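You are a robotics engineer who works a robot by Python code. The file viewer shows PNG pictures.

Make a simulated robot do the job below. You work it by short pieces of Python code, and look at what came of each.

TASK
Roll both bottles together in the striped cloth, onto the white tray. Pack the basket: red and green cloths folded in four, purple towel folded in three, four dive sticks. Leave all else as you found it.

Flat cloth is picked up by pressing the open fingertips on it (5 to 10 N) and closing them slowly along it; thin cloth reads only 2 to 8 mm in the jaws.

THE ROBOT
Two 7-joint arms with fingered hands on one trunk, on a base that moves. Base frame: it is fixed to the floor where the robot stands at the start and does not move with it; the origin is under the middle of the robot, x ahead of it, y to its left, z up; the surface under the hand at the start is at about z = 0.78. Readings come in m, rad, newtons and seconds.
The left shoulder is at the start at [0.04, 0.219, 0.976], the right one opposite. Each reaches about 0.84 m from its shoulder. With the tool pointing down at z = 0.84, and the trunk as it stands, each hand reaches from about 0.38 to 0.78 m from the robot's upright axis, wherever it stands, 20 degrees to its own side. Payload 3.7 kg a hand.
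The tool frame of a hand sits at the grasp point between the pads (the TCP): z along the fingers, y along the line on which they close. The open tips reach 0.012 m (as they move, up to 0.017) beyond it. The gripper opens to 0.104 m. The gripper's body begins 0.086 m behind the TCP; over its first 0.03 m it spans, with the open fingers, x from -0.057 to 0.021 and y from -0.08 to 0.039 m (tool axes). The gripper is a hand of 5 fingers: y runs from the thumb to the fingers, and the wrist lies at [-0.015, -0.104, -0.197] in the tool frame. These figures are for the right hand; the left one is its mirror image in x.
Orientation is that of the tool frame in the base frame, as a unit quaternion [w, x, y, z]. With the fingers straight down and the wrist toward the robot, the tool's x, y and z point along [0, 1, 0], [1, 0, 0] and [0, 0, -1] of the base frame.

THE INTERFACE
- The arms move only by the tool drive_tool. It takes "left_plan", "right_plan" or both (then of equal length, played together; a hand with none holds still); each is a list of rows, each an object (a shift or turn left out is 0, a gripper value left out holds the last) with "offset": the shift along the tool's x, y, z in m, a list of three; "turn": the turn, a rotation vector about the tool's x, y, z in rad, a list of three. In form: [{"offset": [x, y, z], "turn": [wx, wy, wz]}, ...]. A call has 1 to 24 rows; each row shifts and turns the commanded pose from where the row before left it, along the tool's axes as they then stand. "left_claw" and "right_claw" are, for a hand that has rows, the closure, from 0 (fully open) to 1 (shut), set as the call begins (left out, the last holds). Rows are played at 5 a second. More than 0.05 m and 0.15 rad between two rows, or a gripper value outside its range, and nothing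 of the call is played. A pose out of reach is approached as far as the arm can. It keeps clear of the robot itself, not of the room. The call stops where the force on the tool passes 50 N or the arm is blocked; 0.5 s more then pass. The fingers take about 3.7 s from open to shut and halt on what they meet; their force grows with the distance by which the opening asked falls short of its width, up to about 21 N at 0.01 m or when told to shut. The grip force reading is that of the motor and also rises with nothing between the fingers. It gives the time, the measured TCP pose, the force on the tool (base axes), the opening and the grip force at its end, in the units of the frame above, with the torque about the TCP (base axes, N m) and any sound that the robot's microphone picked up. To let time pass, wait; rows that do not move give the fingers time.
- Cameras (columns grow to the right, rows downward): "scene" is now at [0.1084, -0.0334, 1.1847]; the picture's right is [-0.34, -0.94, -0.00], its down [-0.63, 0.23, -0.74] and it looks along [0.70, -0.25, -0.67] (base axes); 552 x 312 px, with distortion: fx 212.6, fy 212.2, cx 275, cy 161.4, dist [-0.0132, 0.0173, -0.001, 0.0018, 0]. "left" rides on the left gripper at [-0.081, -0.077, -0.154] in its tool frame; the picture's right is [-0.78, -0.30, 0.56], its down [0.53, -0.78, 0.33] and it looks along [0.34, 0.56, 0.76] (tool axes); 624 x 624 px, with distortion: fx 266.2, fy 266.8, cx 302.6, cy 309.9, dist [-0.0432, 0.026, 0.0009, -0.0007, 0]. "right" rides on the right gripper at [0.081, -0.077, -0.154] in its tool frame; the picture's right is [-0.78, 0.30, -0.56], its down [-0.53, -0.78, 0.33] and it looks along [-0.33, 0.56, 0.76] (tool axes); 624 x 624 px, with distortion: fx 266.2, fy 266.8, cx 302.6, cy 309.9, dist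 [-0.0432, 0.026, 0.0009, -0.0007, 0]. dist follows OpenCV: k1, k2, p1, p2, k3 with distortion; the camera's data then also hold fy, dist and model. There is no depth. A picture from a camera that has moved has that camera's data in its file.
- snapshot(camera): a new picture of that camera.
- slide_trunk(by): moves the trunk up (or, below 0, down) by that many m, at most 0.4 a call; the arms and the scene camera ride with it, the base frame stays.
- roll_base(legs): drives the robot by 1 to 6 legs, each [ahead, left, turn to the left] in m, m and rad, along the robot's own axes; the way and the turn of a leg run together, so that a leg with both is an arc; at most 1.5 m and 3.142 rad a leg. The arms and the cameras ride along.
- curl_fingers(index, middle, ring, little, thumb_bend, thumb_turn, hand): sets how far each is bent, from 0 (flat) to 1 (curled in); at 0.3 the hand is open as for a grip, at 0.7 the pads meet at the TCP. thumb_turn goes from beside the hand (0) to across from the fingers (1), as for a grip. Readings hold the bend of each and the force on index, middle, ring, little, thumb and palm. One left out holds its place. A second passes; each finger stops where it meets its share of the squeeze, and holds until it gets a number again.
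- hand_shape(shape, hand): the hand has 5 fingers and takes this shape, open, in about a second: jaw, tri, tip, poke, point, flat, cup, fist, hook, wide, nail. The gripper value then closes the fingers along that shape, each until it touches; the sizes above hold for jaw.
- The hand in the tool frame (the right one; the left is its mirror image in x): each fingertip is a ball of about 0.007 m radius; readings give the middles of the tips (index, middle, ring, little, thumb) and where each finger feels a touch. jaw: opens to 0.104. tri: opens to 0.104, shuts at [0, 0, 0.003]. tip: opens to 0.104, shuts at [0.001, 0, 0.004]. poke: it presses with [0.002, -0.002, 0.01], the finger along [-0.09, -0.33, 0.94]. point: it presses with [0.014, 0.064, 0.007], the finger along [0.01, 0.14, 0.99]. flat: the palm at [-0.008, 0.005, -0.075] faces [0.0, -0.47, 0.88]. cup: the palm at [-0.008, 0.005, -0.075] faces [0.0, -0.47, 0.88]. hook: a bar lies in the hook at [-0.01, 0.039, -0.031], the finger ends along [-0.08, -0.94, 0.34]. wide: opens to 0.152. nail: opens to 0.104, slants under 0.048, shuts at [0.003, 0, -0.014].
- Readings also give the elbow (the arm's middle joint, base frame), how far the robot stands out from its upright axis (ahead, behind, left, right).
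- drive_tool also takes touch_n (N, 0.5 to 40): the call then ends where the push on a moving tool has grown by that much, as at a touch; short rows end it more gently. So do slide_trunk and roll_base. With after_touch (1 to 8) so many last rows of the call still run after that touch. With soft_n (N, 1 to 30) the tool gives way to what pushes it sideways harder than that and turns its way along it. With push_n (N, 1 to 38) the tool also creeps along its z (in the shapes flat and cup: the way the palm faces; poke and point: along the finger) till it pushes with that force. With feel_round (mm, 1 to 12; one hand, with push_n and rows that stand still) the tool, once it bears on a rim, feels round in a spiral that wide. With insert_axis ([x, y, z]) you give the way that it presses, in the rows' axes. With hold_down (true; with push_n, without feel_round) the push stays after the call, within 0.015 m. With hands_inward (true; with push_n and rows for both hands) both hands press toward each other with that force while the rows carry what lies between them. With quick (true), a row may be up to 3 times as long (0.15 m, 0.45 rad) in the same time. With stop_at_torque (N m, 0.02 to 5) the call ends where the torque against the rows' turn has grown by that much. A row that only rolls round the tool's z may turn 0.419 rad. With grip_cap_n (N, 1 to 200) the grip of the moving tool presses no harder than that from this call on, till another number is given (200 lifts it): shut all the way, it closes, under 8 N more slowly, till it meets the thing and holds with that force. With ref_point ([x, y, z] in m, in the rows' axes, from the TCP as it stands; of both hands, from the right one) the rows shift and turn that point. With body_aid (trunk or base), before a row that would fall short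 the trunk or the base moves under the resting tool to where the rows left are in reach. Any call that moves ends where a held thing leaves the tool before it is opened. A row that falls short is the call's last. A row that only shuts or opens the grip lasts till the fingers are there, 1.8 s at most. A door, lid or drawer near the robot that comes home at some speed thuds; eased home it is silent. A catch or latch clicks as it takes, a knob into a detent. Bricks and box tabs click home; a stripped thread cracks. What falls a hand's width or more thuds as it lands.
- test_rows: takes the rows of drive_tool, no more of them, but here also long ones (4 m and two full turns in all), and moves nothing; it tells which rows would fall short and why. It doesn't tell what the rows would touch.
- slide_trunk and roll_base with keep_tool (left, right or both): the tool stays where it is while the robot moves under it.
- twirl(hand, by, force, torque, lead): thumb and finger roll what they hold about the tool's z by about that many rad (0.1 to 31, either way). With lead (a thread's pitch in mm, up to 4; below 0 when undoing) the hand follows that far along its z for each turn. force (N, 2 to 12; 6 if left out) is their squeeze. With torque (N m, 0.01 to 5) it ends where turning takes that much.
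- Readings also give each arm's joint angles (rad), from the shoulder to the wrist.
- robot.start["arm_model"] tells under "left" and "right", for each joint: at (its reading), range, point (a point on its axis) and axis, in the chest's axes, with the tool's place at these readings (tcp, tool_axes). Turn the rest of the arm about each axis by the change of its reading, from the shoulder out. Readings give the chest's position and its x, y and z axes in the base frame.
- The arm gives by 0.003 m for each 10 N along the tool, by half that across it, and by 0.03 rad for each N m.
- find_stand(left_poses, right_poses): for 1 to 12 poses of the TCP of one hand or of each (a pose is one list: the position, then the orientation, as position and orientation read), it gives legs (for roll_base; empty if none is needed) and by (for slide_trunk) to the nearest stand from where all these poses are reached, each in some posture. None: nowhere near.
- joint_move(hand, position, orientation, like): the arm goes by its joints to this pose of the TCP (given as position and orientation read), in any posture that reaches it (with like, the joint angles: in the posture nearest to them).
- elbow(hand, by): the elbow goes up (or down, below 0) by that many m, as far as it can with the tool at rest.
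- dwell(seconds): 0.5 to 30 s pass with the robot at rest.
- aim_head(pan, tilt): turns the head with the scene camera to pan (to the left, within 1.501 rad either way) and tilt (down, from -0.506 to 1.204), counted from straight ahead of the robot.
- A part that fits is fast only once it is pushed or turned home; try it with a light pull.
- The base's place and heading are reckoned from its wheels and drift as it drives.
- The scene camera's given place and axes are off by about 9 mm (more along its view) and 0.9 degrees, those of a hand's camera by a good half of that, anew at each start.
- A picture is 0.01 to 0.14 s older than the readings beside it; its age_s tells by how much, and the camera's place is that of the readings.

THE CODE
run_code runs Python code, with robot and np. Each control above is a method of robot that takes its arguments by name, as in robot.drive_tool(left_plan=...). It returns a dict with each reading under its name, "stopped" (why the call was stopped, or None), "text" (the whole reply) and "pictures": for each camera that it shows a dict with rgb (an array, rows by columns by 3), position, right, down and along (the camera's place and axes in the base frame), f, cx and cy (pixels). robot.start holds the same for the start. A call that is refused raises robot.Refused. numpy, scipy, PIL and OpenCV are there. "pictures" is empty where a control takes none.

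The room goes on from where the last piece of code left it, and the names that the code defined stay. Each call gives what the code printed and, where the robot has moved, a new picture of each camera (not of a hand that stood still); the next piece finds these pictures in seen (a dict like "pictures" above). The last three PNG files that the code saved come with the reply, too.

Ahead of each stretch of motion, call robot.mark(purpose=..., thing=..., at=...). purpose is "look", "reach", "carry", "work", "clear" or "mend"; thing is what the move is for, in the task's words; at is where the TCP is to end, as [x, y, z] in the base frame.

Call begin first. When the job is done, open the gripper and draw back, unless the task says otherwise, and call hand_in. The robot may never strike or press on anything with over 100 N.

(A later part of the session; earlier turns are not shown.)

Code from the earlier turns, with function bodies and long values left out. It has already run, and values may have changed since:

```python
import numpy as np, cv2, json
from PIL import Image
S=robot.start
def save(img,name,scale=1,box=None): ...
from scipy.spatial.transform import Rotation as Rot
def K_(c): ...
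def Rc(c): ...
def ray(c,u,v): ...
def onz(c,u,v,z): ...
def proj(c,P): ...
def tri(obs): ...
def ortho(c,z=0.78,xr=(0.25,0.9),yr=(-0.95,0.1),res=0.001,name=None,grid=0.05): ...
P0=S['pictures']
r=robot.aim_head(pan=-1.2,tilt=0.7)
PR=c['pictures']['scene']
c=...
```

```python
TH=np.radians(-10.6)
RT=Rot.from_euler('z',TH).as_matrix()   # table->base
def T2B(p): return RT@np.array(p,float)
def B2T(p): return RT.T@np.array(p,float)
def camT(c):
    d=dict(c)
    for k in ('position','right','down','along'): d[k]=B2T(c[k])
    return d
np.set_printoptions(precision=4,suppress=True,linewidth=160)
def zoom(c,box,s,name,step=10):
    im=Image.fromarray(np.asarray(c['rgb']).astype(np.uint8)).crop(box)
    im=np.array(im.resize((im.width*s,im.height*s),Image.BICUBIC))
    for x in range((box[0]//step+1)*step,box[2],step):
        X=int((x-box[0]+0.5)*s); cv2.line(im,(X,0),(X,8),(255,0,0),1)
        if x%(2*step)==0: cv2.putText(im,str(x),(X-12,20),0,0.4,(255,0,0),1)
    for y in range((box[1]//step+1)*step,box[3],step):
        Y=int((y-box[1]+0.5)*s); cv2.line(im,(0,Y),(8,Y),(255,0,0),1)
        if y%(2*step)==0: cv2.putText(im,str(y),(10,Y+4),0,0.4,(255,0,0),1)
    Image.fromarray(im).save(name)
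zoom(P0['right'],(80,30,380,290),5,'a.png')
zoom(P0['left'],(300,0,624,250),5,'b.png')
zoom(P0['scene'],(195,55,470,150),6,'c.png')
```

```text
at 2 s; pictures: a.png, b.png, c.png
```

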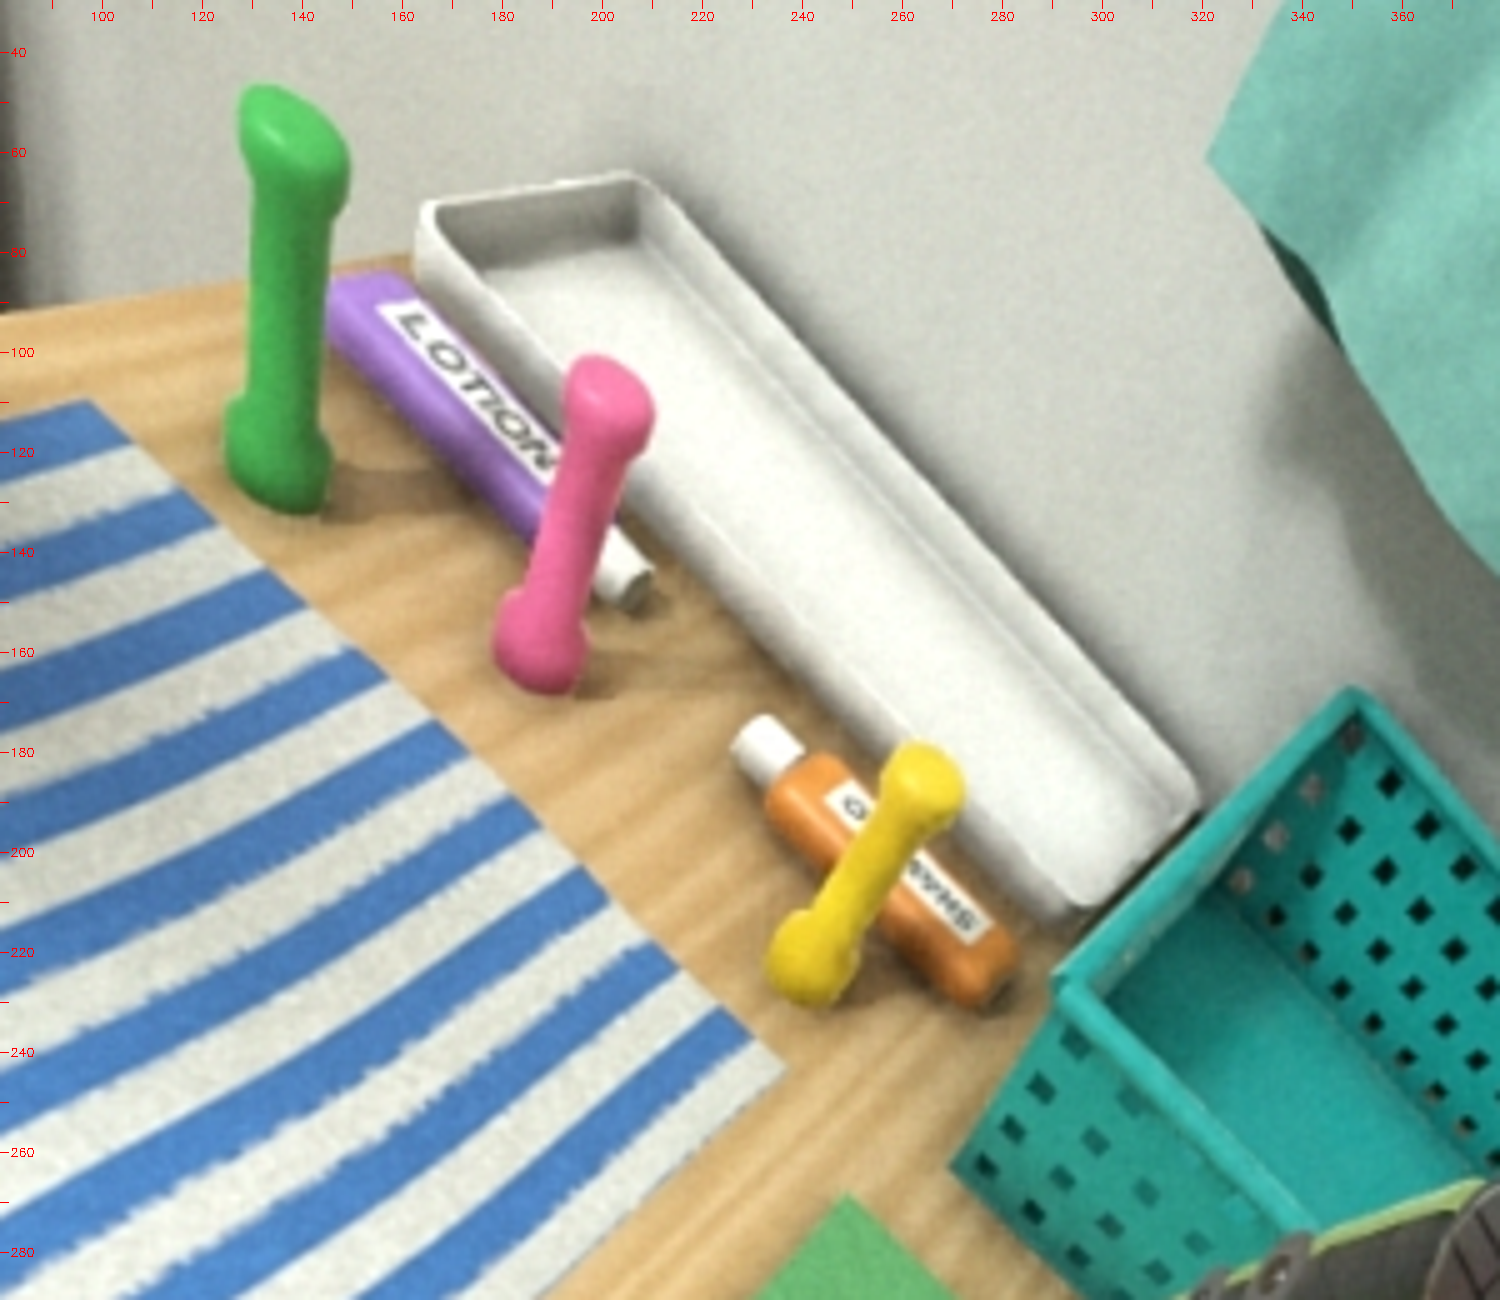

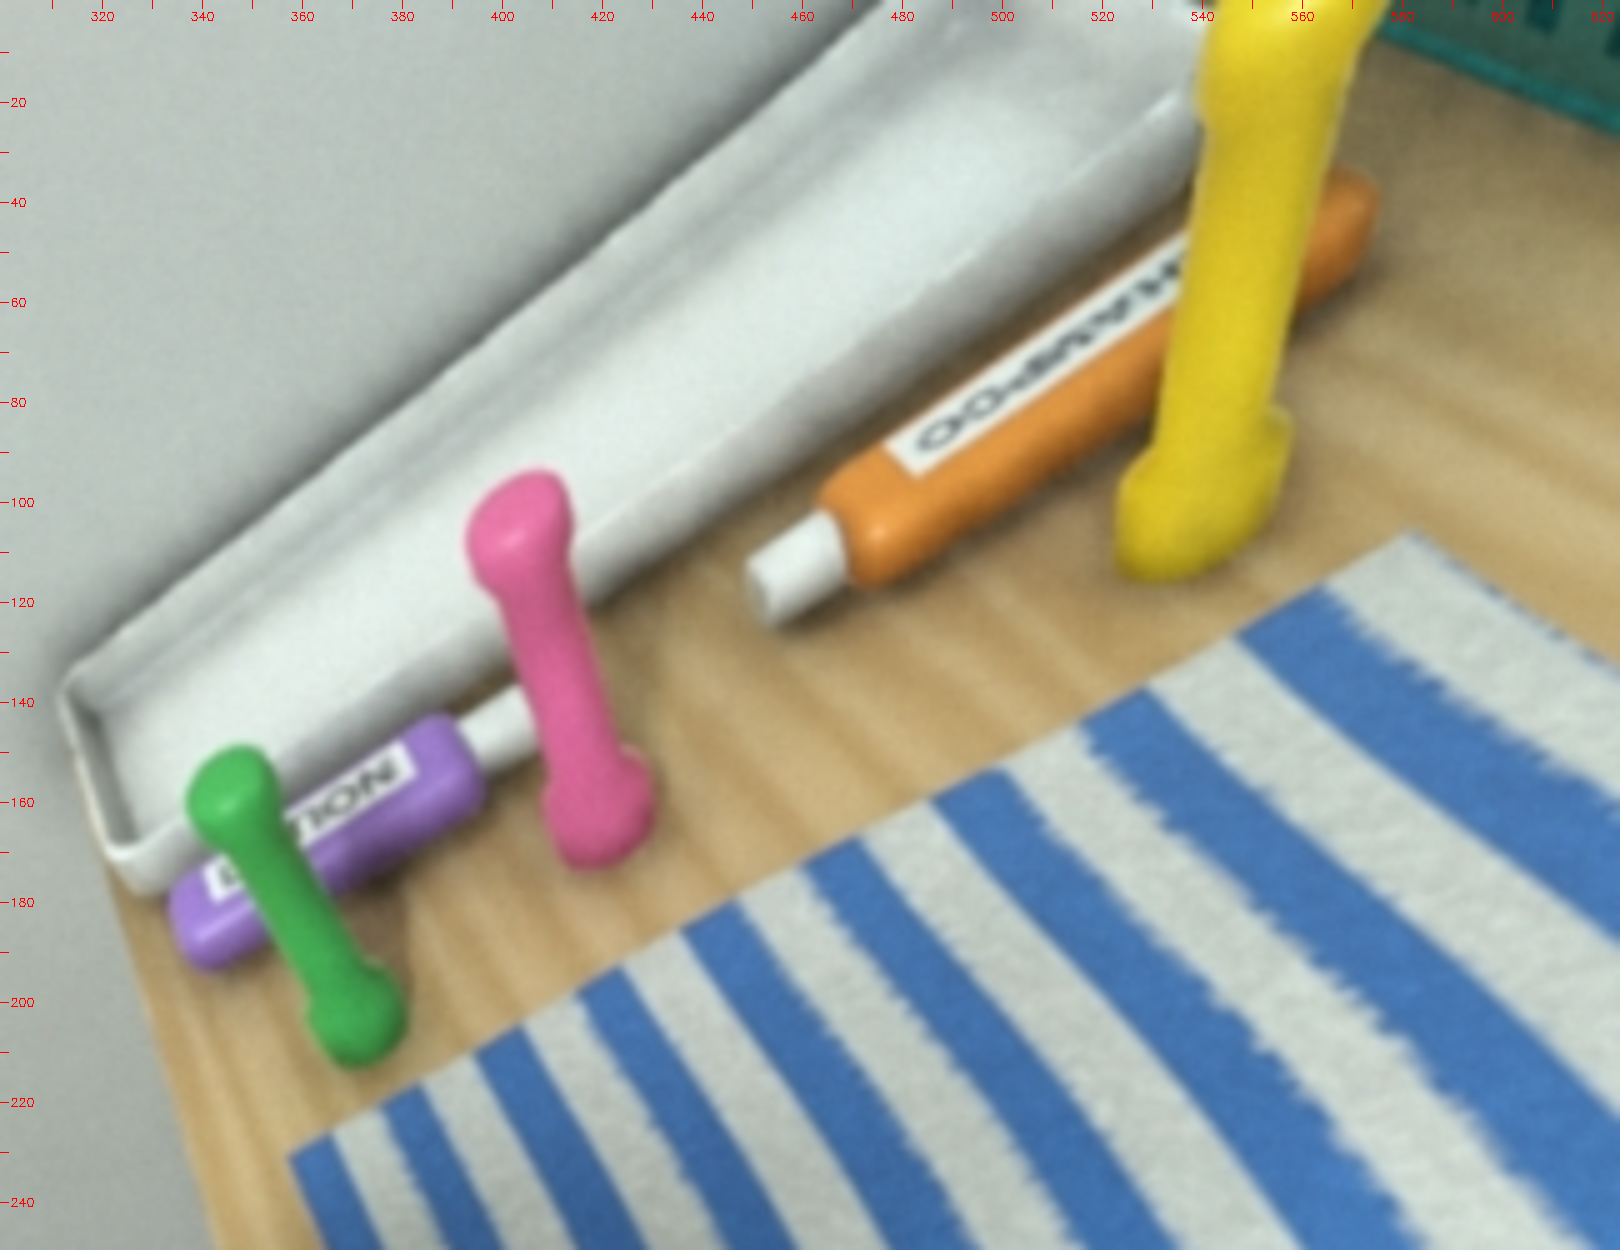

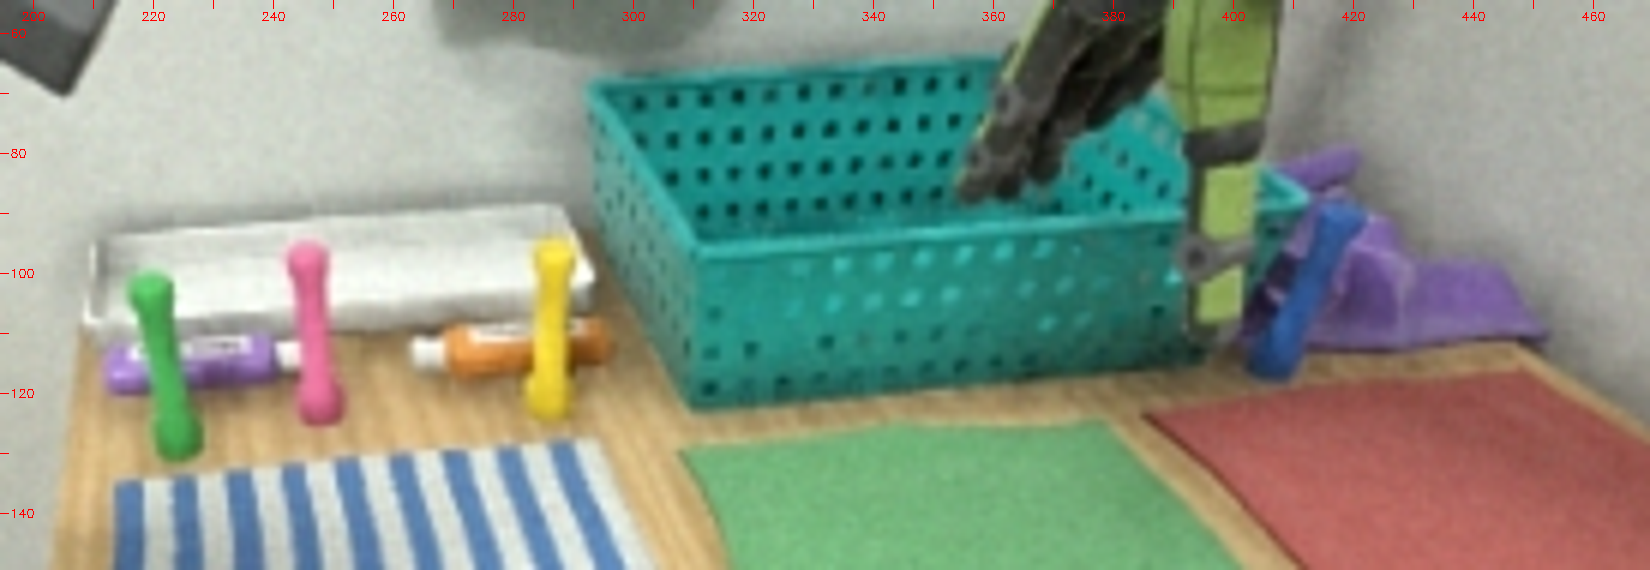

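```python
from scipy.optimize import least_squares
OBS={} # name -> list of (camname, cam, u, v)
def add(n,cn,c,u,v): OBS.setdefault(n,[]).append((cn,c,u,v))
D={'st_fl':dict(right=(97,109.5),left=(357,231),scene=(213.5,134.5)),
'st_fr':dict(right=(236.5,243.5),left=(582,106),scene=(294,127.8)),
'g_top':dict(right=(138,60),left=(346,159),scene=(219.7,103)),
'g_bot':dict(right=(135,120),left=(371,202),scene=(224,127)),
'p_top':dict(right=(201,111),left=(403.5,107),scene=(245.7,98)),
'p_bot':dict(right=(188,157.5),left=(419,161),scene=(248,121.5)),
'y_top':dict(right=(264,186.5),scene=(286.8,97.5)),
'y_bot':dict(right=(242,221),left=(540,99),scene=(286,120.5)),
'sh_cap':dict(right=(233,179.5),left=(459,113),scene=(266,113)),
'b_flb':dict(right=(269.5,263),scene=(309.5,123)),
'b_flt':dict(right=(292,226),scene=(310.5,95.5)),
'b_blt':dict(right=(350,168),scene=(292.5,68)),
'gr_fl':dict(right=(249,268.5),scene=(307.5,129.5)),
'gr_nl':dict(right=(107.5,394),scene=(330,187)),
'gr_nr':dict(right=(272,521),scene=(423.5,178)),
'rd_nl':dict(right=(299,535.5),scene=(438,175)),
'rd_nr':dict(right=(418.5,614),scene=(521,162.5)),
'st_nr':dict(right=(78,381),scene=(319,191)),
'st_nl':dict(left=(419,428),scene=(207.5,205)),
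'tr_fl':dict(right=(165,71),left=(322,172),scene=(208.8,107.5)),
'tr_bl':dict(right=(207,64.5),left=(312.5,135),scene=(210,94.5)),
'tr_fr':dict(right=(295,210),scene=(293,100)),
'tr_br':dict(right=(318.5,187),scene=(287.5,89)),
}
for n,d in D.items():
    for cn,(u,v) in d.items(): add(n,cn,P0[cn],u,v)
FLAT={'st_fl','st_fr','gr_fl','gr_nl','gr_nr','rd_nl','rd_nr','st_nr','st_nl'}
CAL={k:np.zeros(6) for k in ('scene','left','right')}
def corr(c,cn,x=None):
    x=CAL[cn] if x is None else x
    R0=Rc(c); R=R0@Rot.from_rotvec(x[3:]).as_matrix(); d=dict(c)
    d['position']=np.array(c['position'])+R0@x[:3]; d['right'],d['down'],d['along']=R.T
    return d
def BA():
    names=list(OBS); p0=[tri([(c,u,v) for cn,c,u,v in OBS[n]])[0] for n in names]
    def f(x):
        cal={'scene':x[:6],'left':x[6:12],'right':x[12:18]}; h=x[18]; res=[]
        res+=list(x[:3]/0.006)+list(x[3:6]/0.01)+list(x[6:9]/0.004)+list(x[9:12]/0.006)+list(x[12:15]/0.004)+list(x[15:18]/0.006)+[(h-0.782)/0.005]
        for i,n in enumerate(names):
            p=x[19+3*i:22+3*i]
            for cn,c,u,v in OBS[n]: res+=list((proj(corr(c,cn,cal[cn]),p)[0]-[u,v])/0.7)
            if n in FLAT: res.append((p[2]-h)/0.001)
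        return np.array(res)
    s=least_squares(f,np.r_[np.zeros(18),0.78,np.ravel(p0)],loss='soft_l1',x_scale=0.01)
    x=s.x; CAL.update(scene=x[:6],left=x[6:12],right=x[12:18]); print(CAL,'h',x[18],'rms',np.sqrt(np.mean(s.fun**2)))
    return {n:B2T(x[19+3*i:22+3*i]) for i,n in enumerate(names)}
PT=BA()
for n,p in PT.items(): print(n,p)
def C(p,cn): return camT(corr(p[cn],cn))
ortho(C(P0,'scene'),z=0.782,xr=(0.35,1.05),yr=(-0.85,0.2),name='a.png',res=0.0008)
ortho(C(P0,'right'),z=0.795,xr=(0.6,1.05),yr=(-0.4,0.2),name='b.png',res=0.0005)
ortho(C(P0,'left'),z=0.795,xr=(0.6,1.05),yr=(-0.4,0.2),name='c.png',res=0.0005)
```

```text
{'scene': array([ 0.0055,  0.001 , -0.    , -0.0075,  0.0061,  0.0028]), 'left': array([ 0.0008, -0.0031, -0.0011,  0.0004, -0.002 , -0.0081]), 'right': array([-0.0028, -0.003 , -0.0031, -0.0046, -0.0026,  0.0019])} h 0.7772288143811594 rms 0.434587102515919
st_fl [0.7025 0.0842 0.7773]
st_fr [ 0.7012 -0.1838  0.7774]
g_top [0.7312 0.0494 0.8716]
g_bot [0.731  0.049  0.7868]
p_top [ 0.7528 -0.0316  0.871 ]
p_bot [ 0.7542 -0.0317  0.786 ]
y_top [ 0.7368 -0.1624  0.8718]
y_bot [ 0.7355 -0.1633  0.7866]
sh_cap [ 0.789  -0.0996  0.7907]
b_flb [ 0.7207 -0.2446  0.7766]
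b_flt [ 0.7022 -0.2304  0.8877]
b_blt [ 0.9504 -0.2309  0.8855]
gr_fl [ 0.6809 -0.2262  0.7773]
gr_nl [ 0.4287 -0.2121  0.7772]
gr_nr [ 0.4171 -0.4608  0.7772]
rd_nl [ 0.4203 -0.5063  0.7773]
rd_nr [ 0.4259 -0.7579  0.7772]
st_nr [ 0.4234 -0.1822  0.7769]
st_nl [0.4241 0.0876 0.7772]
tr_fl [0.8486 0.1043 0.7985]
tr_bl [0.9502 0.0996 0.8054]
tr_fr [ 0.8338 -0.2112  0.8082]
tr_br [ 0.9443 -0.2106  0.8088]
at 2 s; pictures: a.png, b.png, c.png
```

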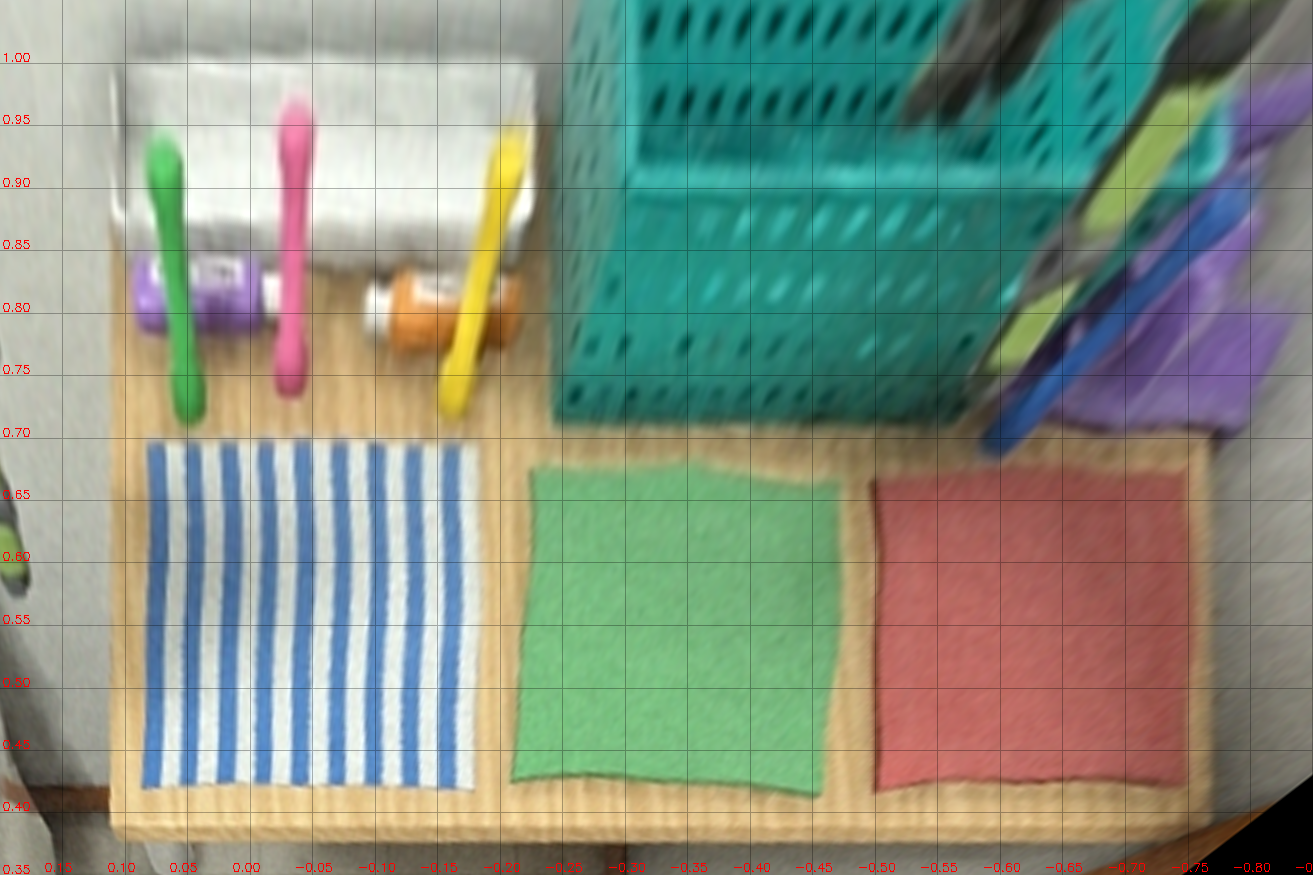

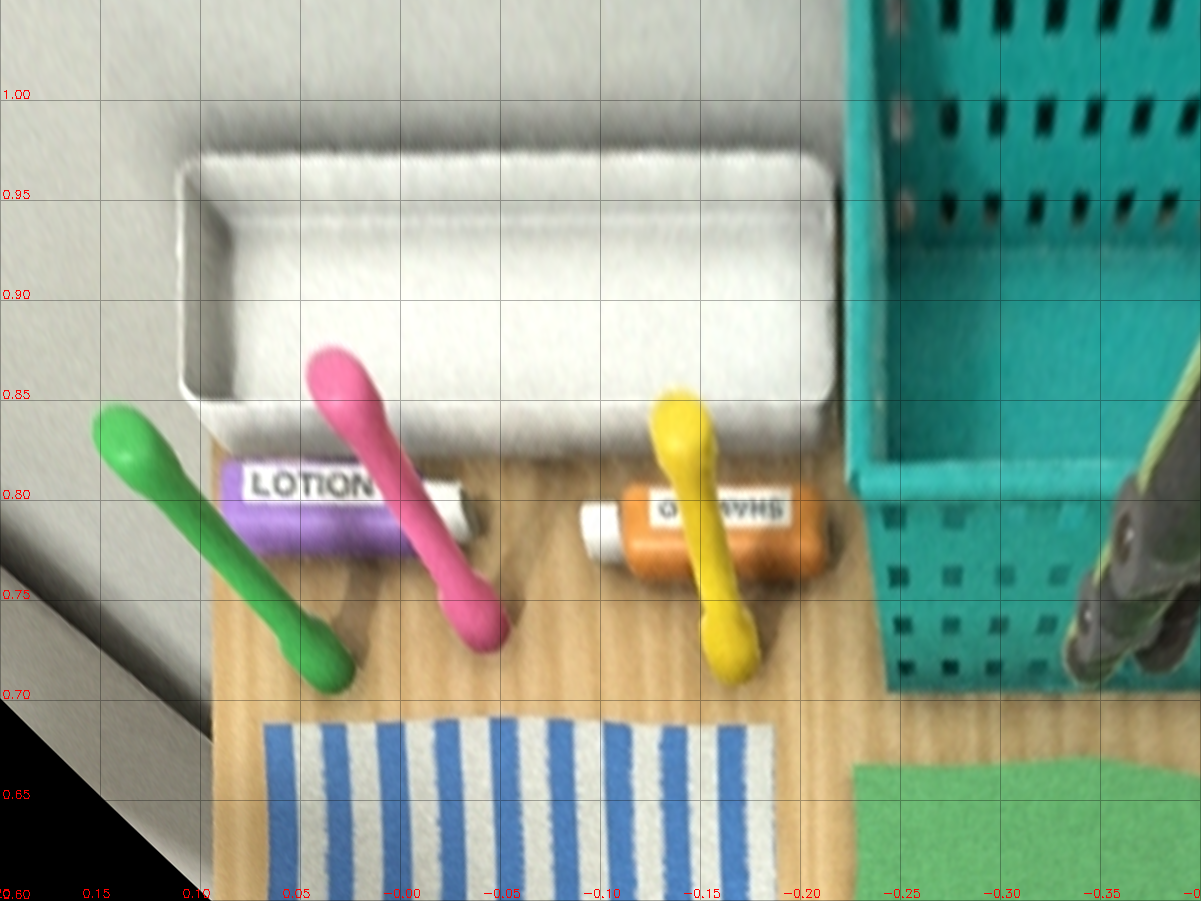

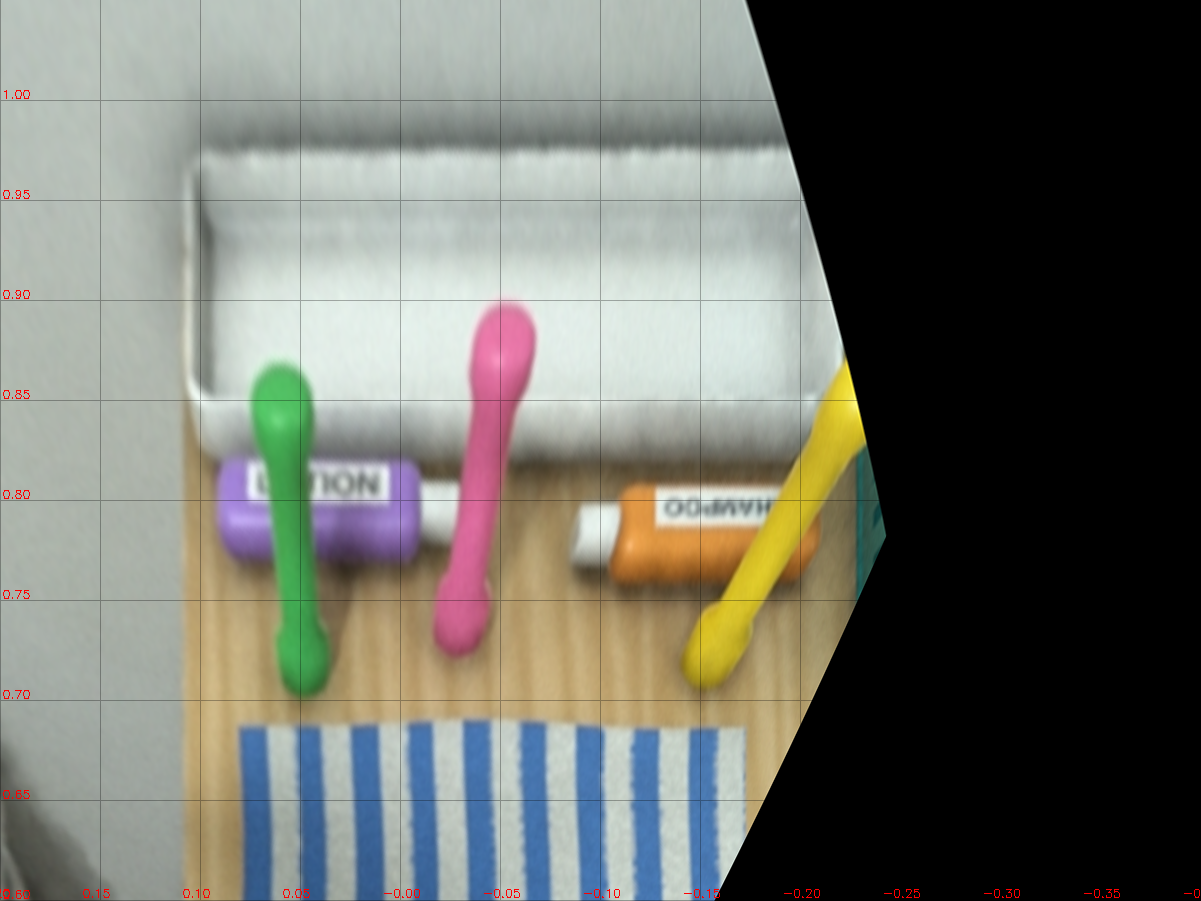

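```python
AM=S['arm_model']
def fk(h,q):
    m=AM[h]; R=np.eye(3); t=np.zeros(3); pts=[];axs=[]
    for i in range(7):
        a=np.array(m['axis'][i]);a/=np.linalg.norm(a); p=np.array(m['point'][i])
        pts.append(R@p+t); axs.append(R@a)
        Ri=Rot.from_rotvec(a*(q[i]-m['at'][i])).as_matrix()
        t=R@(p-Ri@p)+t; R=R@Ri
    A=np.array(m['tool_axes']).T; u,s,vt=np.linalg.svd(A)
    return R@np.array(m['tcp'])+t, R@(u@vt), np.array(pts), np.array(axs)
def ik(h,p,R,q0,it=150):
    q=np.array(q0,float); rg=np.array(AM[h]['range'])
    for k in range(it):
        pc,Rc_,pts,axs=fk(h,q)
        e=np.r_[p-pc,0.3*Rot.from_matrix(R@Rc_.T).as_rotvec()]
        if np.linalg.norm(e)<2e-4: break
        J=np.vstack([np.cross(axs,pc-pts).T,0.3*axs.T])
        free=np.ones(7,bool)
        for _ in range(2):
            Jf=J*free; dq=Jf.T@np.linalg.solve(Jf@Jf.T+4e-4*np.eye(6),e)
            free&=~(((q<=rg[:,0]+0.031)&(dq<0))|((q>=rg[:,1]-0.031)&(dq>0)))
        q=np.clip(q+dq*min(1,0.3/max(1e-9,np.abs(dq).max())),rg[:,0]+0.03,rg[:,1]-0.03)
    return q,np.linalg.norm(e)
RD=np.array([[0,1,0],[1,0,0],[0,0,-1.]]).T
def ori(yaw=0,pitch=0,roll=0):
    # degrees. yaw: fingers' side turns to the left; pitch>0: tool z leans ahead (wrist goes back/down); roll>0: wrist leans to the right
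    return Rot.from_euler('ZYX',[yaw,-pitch,roll],degrees=True).as_matrix()@RD
def quatB(R):
    x,y,z,w=Rot.from_matrix(RT@R).as_quat(); return [w,x,y,z]
ST={'r':r}
def pose(h,r=None):
    r=r or ST['r']; w,x,y,z=r[h+'_orientation']
    return B2T(r[h+'_position']), RT.T@Rot.from_quat([x,y,z,w]).as_matrix()
def ypr(R):
    a=Rot.from_matrix(R@RD.T).as_euler('ZYX',degrees=True); return np.array([a[0],-a[1],a[2]])
def basepose(r=None):
    r=r or ST['r']; x,y,hd=r['robot x, y, heading']; p=B2T([x,y,0]); return np.array([p[0],p[1],np.degrees(hd-TH)])
def reach(h,p,R,base,cz,q0):
    Rb=Rot.from_euler('z',base[2],degrees=True).as_matrix(); o=np.array([base[0],base[1],cz])
    q,e=ik(h,Rb.T@(np.array(p)-o),Rb.T@R,q0); pts=fk(h,q)[2]
    return q,e,Rb@pts[3]+o,Rb@pts[5]+o
print(pose('left')[0],ypr(pose('left')[1]),pose('right')[0],ypr(pose('right')[1]),basepose())
print(ori(0,0,20)@np.array([0,0,-1]),ori(0,20,0)@np.array([0,0,-1]))
for h in ('left','right'):
    pts=fk(h,AM[h]['at'])[2]; print(np.linalg.norm(pts[3]-pts[1]),np.linalg.norm(pts[5]-pts[3]), fk(h,AM[h]['at'])[1].T@(pts[5]-np.array(AM[h]['tcp'])))
for cz in (0.976,1.1,1.2):
  for bu in (0.08,0.13,0.17):
    out=[]
    for h,p,R in [('left',[0.803,0.012,0.79],ori(0,-5,0)),('right',[0.79,-0.123,0.79],ori(0,-10,0)),('left',[0.895,0.03,0.80],ori(0,10,-12)),('left',[0.53,-0.01,0.79],ori(0,-5,0)),('right',[0.53,-0.08,0.79],ori(0,-10,0)),('left',[0.44,0.05,0.785],ori(-10,0,-5)),('right',[0.44,-0.15,0.785],ori(10,0,5))]:
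        q,e,el,wr=reach(h,p,R,[bu,-0.048,0],cz,AM[h]['at']); out.append('%.3f'%e)
    print(cz,bu,out)
```

```text
[0.4733 0.1208 0.9348] [10.4384 -0.3244  0.1616] [ 0.5037 -0.3055  0.9812] [11.0862  0.0007  0.1621] [ 0.0003 -0.0007 10.8292]
[ 0.     -0.342   0.9397] [-0.342   0.      0.9397]
0.3178323614737807 0.29351538290181656 [ 0.0149 -0.1044 -0.1972]
0.317863461253413 0.29347023699176045 [-0.0151 -0.1045 -0.1973]
0.976 0.08 ['0.003', '0.149', '0.035', '0.000', '0.055', '0.001', '0.003']
0.976 0.13 ['0.000', '0.117', '0.000', '0.000', '0.046', '0.040', '0.042']
0.976 0.17 ['0.000', '0.094', '0.000', '0.000', '0.044', '0.069', '0.072']
1.1 0.08 ['0.010', '0.190', '0.057', '0.000', '0.099', '0.000', '0.029']
1.1 0.13 ['0.000', '0.159', '0.000', '0.000', '0.091', '0.012', '0.040']
1.1 0.17 ['0.000', '0.137', '0.000', '0.000', '0.088', '0.040', '0.067']
1.2 0.08 ['0.038', '0.245', '0.074', '0.000', '0.157', '0.000', '0.100']
1.2 0.13 ['0.000', '0.216', '0.028', '0.000', '0.149', '0.000', '0.103']
1.2 0.17 ['0.000', '0.196', '0.000', '0.000', '0.146', '0.000', '0.110']
at 2 s; pictures: none, as the robot has not moved
```

```python
import itertools
ql=np.array(AM['left']['at']); pl,Rl,ptl,_=fk('left',ql)
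M=np.diag([1,-1,1.])
for sg in itertools.product([1,-1],repeat=4):
    q=ql*np.array([1,1,sg[0],1,sg[1],sg[2],sg[3]]); p,R,pt,_=fk('right',q)
    e=np.linalg.norm(p-M@pl)+np.linalg.norm(R-M@Rl@np.diag([-1,1,1]))
    if e<0.1: print(sg,e,q); QR=q; SG=np.array([1,1,sg[0],1,sg[1],sg[2],sg[3]])
Q0={'left':ql,'right':QR}
for cz in (0.976,1.1,1.2):
  for bu in (0.05,0.08,0.13,0.17):
    out=[]
    for h,p,R in [('left',[0.803,0.012,0.79],ori(0,-5,0)),('right',[0.79,-0.123,0.79],ori(0,-10,0)),('left',[0.895,0.03,0.80],ori(0,10,-12)),('left',[0.53,-0.01,0.79],ori(0,-5,0)),('right',[0.53,-0.08,0.79],ori(0,-10,0)),('left',[0.44,0.05,0.785],ori(-10,0,-5)),('right',[0.44,-0.15,0.785],ori(10,0,5))]:
        q,e,el,wr=reach(h,p,R,[bu,-0.048,0],cz,Q0[h]); out.append('%.3f'%e)
    print(cz,bu,out)
for cz in (0.976,1.1,1.2):
    print(reach('right',[0.5,-0.12,0.79],ori(10,0,12),[0.08,-0.048,0],cz,Q0['right']))
    print(reach('right',[0.79,-0.12,0.79],ori(0,-10,0),[0.12,-0.048,0],cz,Q0['right']))
```

```text
(1, 1, 1, 1) 0.007450641467045126 [ 1.8254  0.4044 -1.3573  1.7877  1.2332 -1.6942  1.3231]
0.976 0.05 ['0.032', '0.032', '0.067', '0.000', '0.000', '0.000', '0.000']
0.976 0.08 ['0.003', '0.004', '0.035', '0.000', '0.000', '0.001', '0.003']
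0.976 0.13 ['0.000', '0.000', '0.000', '0.000', '0.000', '0.040', '0.042']
0.976 0.17 ['0.000', '0.000', '0.000', '0.000', '0.000', '0.069', '0.072']
1.1 0.05 ['0.041', '0.040', '0.081', '0.000', '0.000', '0.000', '0.000']
1.1 0.08 ['0.010', '0.010', '0.057', '0.000', '0.000', '0.000', '0.000']
1.1 0.13 ['0.000', '0.000', '0.000', '0.000', '0.000', '0.012', '0.014']
1.1 0.17 ['0.000', '0.000', '0.000', '0.000', '0.000', '0.040', '0.043']
1.2 0.05 ['0.066', '0.062', '0.103', '0.000', '0.000', '0.000', '0.000']
1.2 0.08 ['0.038', '0.036', '0.074', '0.000', '0.000', '0.000', '0.000']
1.2 0.13 ['0.000', '0.000', '0.028', '0.000', '0.000', '0.000', '0.000']
1.2 0.17 ['0.000', '0.000', '0.000', '0.000', '0.000', '0.000', '0.000']
(array([ 1.4505,  0.8031, -1.4266,  2.2624,  0.966 , -1.3112,  1.3971]), np.float64(7.266739823766544e-06), array([ 0.3524, -0.4801,  0.9523]), array([ 0.4068, -0.193 ,  0.9799]))
(array([ 1.5721,  0.1527, -1.4582,  0.7986,  1.2063, -1.2767,  0.6742]), np.float64(8.449897003773035e-05), array([ 0.4757, -0.2941,  0.98  ]), array([ 0.7213, -0.1351,  1.0024]))
(array([ 1.2229,  0.7885, -1.6298,  2.1719,  0.5859, -1.1173,  1.4842]), np.float64(2.205889227603058e-06), array([ 0.3424, -0.4766,  1.0193]), array([ 0.4068, -0.193 ,  0.9799]))
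(array([ 1.3816,  0.1178, -1.5276,  0.7155,  1.1346, -1.0644,  0.6977]), np.float64(7.802072975239153e-05), array([ 0.4711, -0.283 ,  1.0425]), array([ 0.7213, -0.1351,  1.0025]))
(array([ 1.0524,  0.7253, -1.7395,  1.9747,  0.3293, -0.9473,  1.5717]), np.float64(1.7826734484620856e-06), array([ 0.3352, -0.4614,  1.0745]), array([ 0.4068, -0.193 ,  0.9799]))
(array([ 1.2244, -0.0957, -1.5216,  0.2506,  1.182 , -0.8258,  0.4788]), np.float64(0.00015663531033543212), array([ 0.4548, -0.2154,  1.0956]), array([ 0.7212, -0.1351,  1.0025]))
at 2 s; pictures: none, as the robot has not moved
```

```python
from scipy.interpolate import PchipInterpolator
from scipy.spatial.transform import Slerp
def upd(r):
    if 'left_position' in r: ST['r']=r
    if r.get('stopped'): print('STOPPED:',r['stopped'])
    extra=[l for l in r['text'].split('\n') if not any(l.startswith(k) for k in ('clock','left_','right_','trunk travel','robot x','stands out','chest','head pan'))]
    if extra: print('  >',' | '.join(extra)[:600])
    return r
def show(hs=('left','right')):
    r=ST['r']
    for h in hs:
        p,R=pose(h); print(h,p,ypr(R).round(1),'F',B2T(r[h+'_wrist_force']).round(1),'w',r[h+'_width'],'g',r[h+'_grip_force'],'ff',r[h+'_finger forces'],'q',r[h+'_joint angles'],'el',B2T(r[h+'_elbow']).round(2))
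    print('base',basepose(),'chest z',r['chest position'][2],'t',r['clock'],'out',r['stands out'])
def mark(purpose,thing,at): robot.mark(purpose=purpose,thing=thing,at=[float(x) for x in T2B(at)])
def goto_base(u,v,hd=0,**kw):
    b=basepose(); d=np.array([u-b[0],v-b[1]]); t=np.radians(hd-b[2]); a=-np.radians(b[2])-t/2
    d=np.array([[np.cos(a),-np.sin(a)],[np.sin(a),np.cos(a)]])@d/np.sinc(t/2/np.pi)
    return upd(robot.roll_base(legs=[[float(d[0]),float(d[1]),float(t)]],**kw))
def curves(paths,step=0.035,astep=0.11,n=None):
    hs=list(paths); W={}
    for h in hs:
        W[h]=[pose(h)]
        for w in paths[h]:
            p,R=w if isinstance(w,tuple) else (w,None)
            W[h].append((np.array(p,float),W[h][-1][1] if R is None else R))
    m=len(W[hs[0]]); assert all(len(W[h])==m for h in hs)
    steps=step if isinstance(step,(list,tuple)) else [step]*(m-1)
    dt=[max(0.3,max(max(np.linalg.norm(W[h][i+1][0]-W[h][i][0])/steps[i],Rot.from_matrix(W[h][i][1].T@W[h][i+1][1]).magnitude()/astep) for h in hs)) for i in range(m-1)]
    t=np.r_[0,np.cumsum(dt)]; N=n or max(1,int(np.ceil(t[-1]))+ (1 if t[-1]>3 else 0))
    while True:
        s=np.linspace(0,1,N+1)
        if N>3 and not n:
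            vv=np.ones(N); vv[0]=vv[-1]=0.55; s=np.r_[0,np.cumsum(vv)]/vv.sum()
        tt=np.clip(s*t[-1],0,t[-1]); out={}; ok=True
        for h in hs:
            Ps=np.array([w[0] for w in W[h]])
            P=PchipInterpolator(t,Ps)(tt); Rs=Slerp(t,Rot.from_matrix([w[1] for w in W[h]]))(tt).as_matrix()
            rows=[]
            for i in range(N):
                o=Rs[i].T@(P[i+1]-P[i]); w=Rot.from_matrix(Rs[i].T@Rs[i+1]).as_rotvec()
                if np.linalg.norm(o)>0.049 or np.linalg.norm(w)>0.147: ok=False
                rows.append({'offset':[float(x) for x in o],'turn':[float(x) for x in w]})
            out[h]=(rows,P,Rs)
        if ok: return out
        N+=1
def test(paths,**kw):
    cv=curves(paths,**kw); a={h+'_plan':cv[h][0][:24] for h in cv}
    print(len(cv[list(cv)[0]][0]),'rows:',robot.test_rows(**a)['text'][:700])
def move(paths,step=0.035,astep=0.11,claw=None,n=None,hold=0,**kw):
    cv=curves(paths,step,astep,n); hs=list(cv); N=len(cv[hs[0]][0])
    R_={h:cv[h][0]+[{} for _ in range(hold)] for h in hs}; N+=hold
    k=int(np.ceil(N/24)); sz=int(np.ceil(N/k))
    for i in range(0,N,sz):
        a={h+'_plan':R_[h][i:i+sz] for h in hs}
        if claw is not None and i==0:
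            for h in hs:
                cl=claw.get(h) if isinstance(claw,dict) else claw
                if cl is not None: a[h+'_claw']=float(cl)
        r=upd(robot.drive_tool(**a,**kw))
        if r.get('stopped'): break
    return r
def still(hs,n,claw=None,**kw):
    a={h+'_plan':[{'offset':[0,0,0]} for _ in range(n)] for h in hs}
    if claw is not None:
        for h in hs: a[h+'_claw']=float(claw[h] if isinstance(claw,dict) else claw)
    return upd(robot.drive_tool(**a,**kw))
def snap(*cns):
    return {cn:robot.snapshot(camera=cn)['pictures'][cn] for cn in (cns or ('scene','left','right'))}
mark('reach','bottles',[0.61,-0.02,1.135])
upd(robot.slide_trunk(by=0.2))
goto_base(0.135,-0.048,0)
upd(robot.aim_head(pan=-0.05,tilt=0.95))
show()
P1=snap()
ortho(C(P1,'scene'),z=0.777,xr=(0.3,1.05),yr=(-0.85,0.2),name='a.png',res=0.0008)
```

```text
left [ 0.6234 -0.0153  1.1344] [ 0.1 -0.3  0.1] F [ 0.3  0.1 -0.4] w 0.1036 g 0.0 ff [0.1, 0.0, 0.0, 0.0, 0.0, 0.1] q [1.827, 0.403, -1.356, 1.789, 1.236, -1.696, 1.325] el [0.46 0.28 1.26]
right [ 0.5757 -0.4398  1.1814] [ 0.6 -0.   0.2] F [-0.2  0.4  0. ] w 0.1036 g 0.1 ff [0.0, 0.1, 0.1, 0.1, 0.0, 0.0] q [-0.014, 2.023, 0.351, 1.833, 1.85, -1.147, 0.419] el [ 0.2  -0.55  1.32]
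base [ 0.1359 -0.0471 -0.1143] chest z 1.1749 t 8.4 out [0.56, 0.34, 0.39, 0.58]
at 8 s; pictures: scene, right, left, a.png
```

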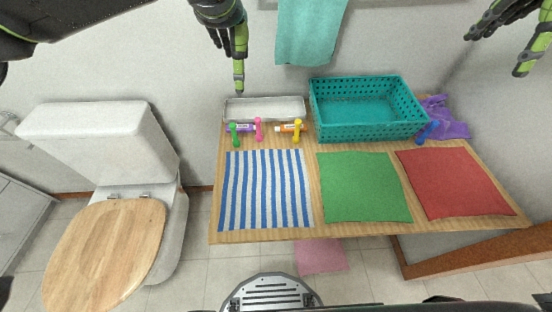

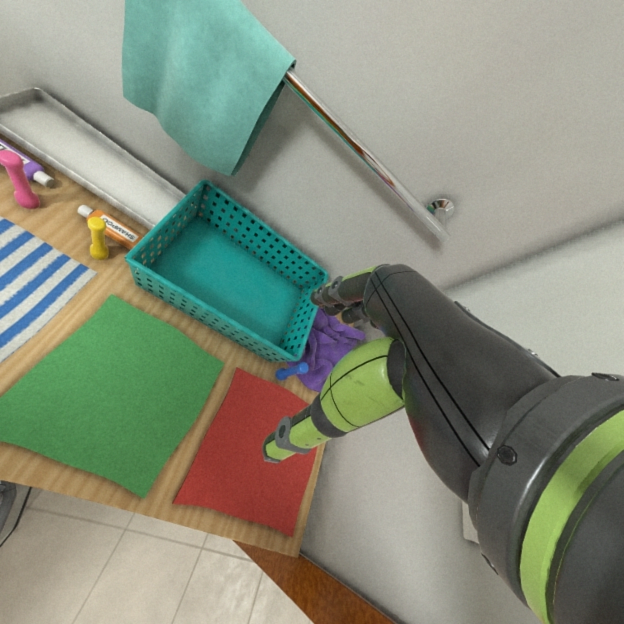

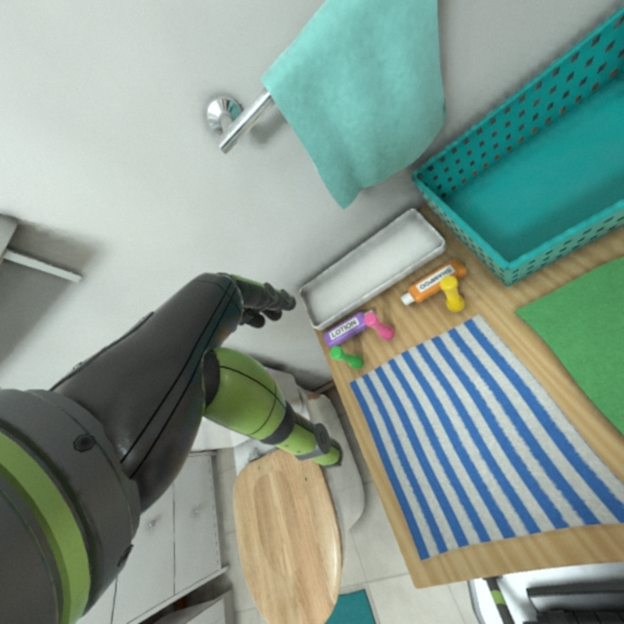

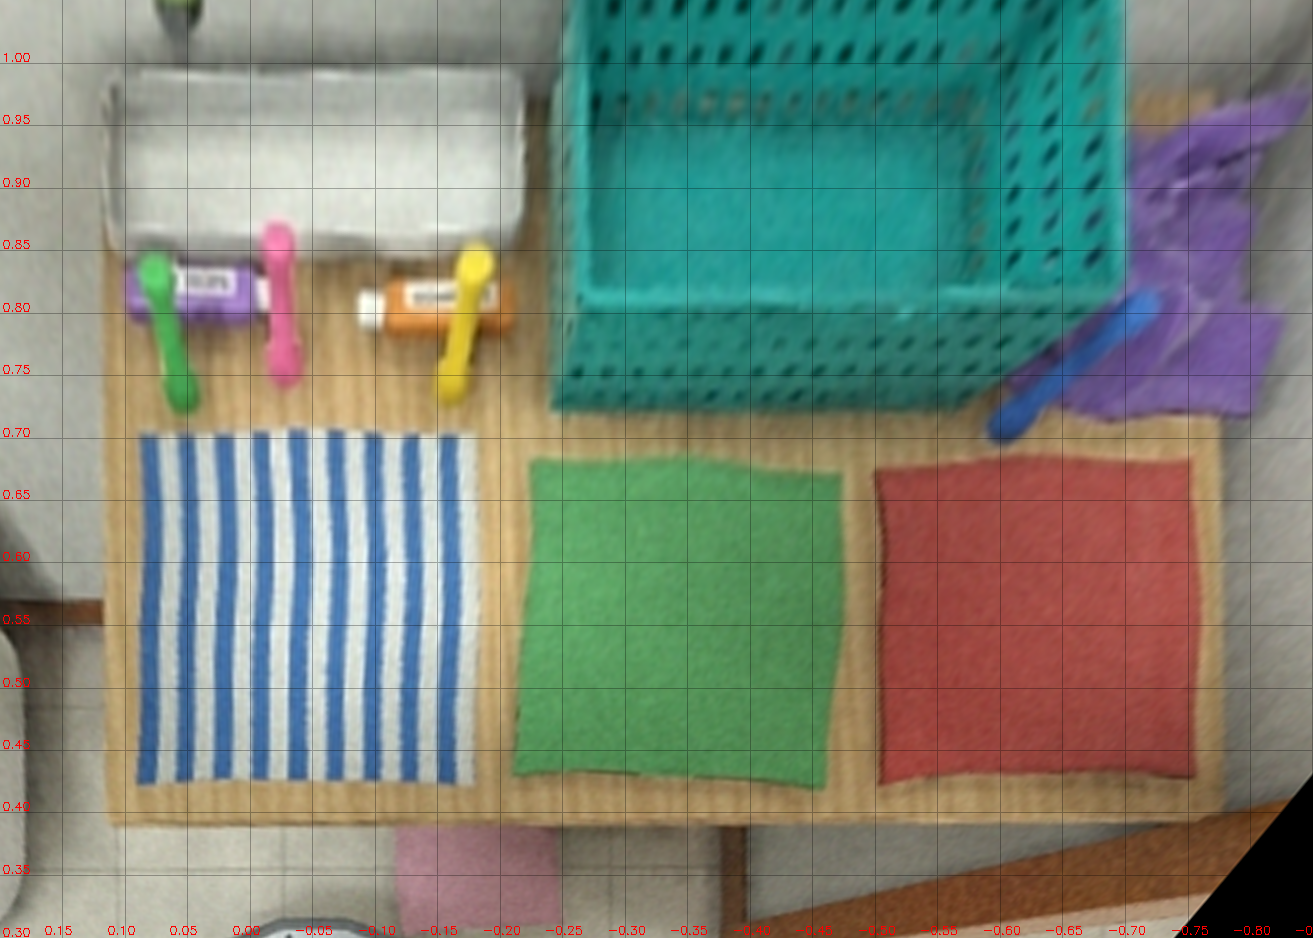

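```python
zoom(P1['left'],(280,150,580,420),5,'a.png')
zoom(P1['right'],(0,140,380,420),4,'b.png')
zoom(P1['scene'],(200,60,540,250),5,'c.png')
```

```text
at 8 s; pictures: a.png, b.png, c.png
```

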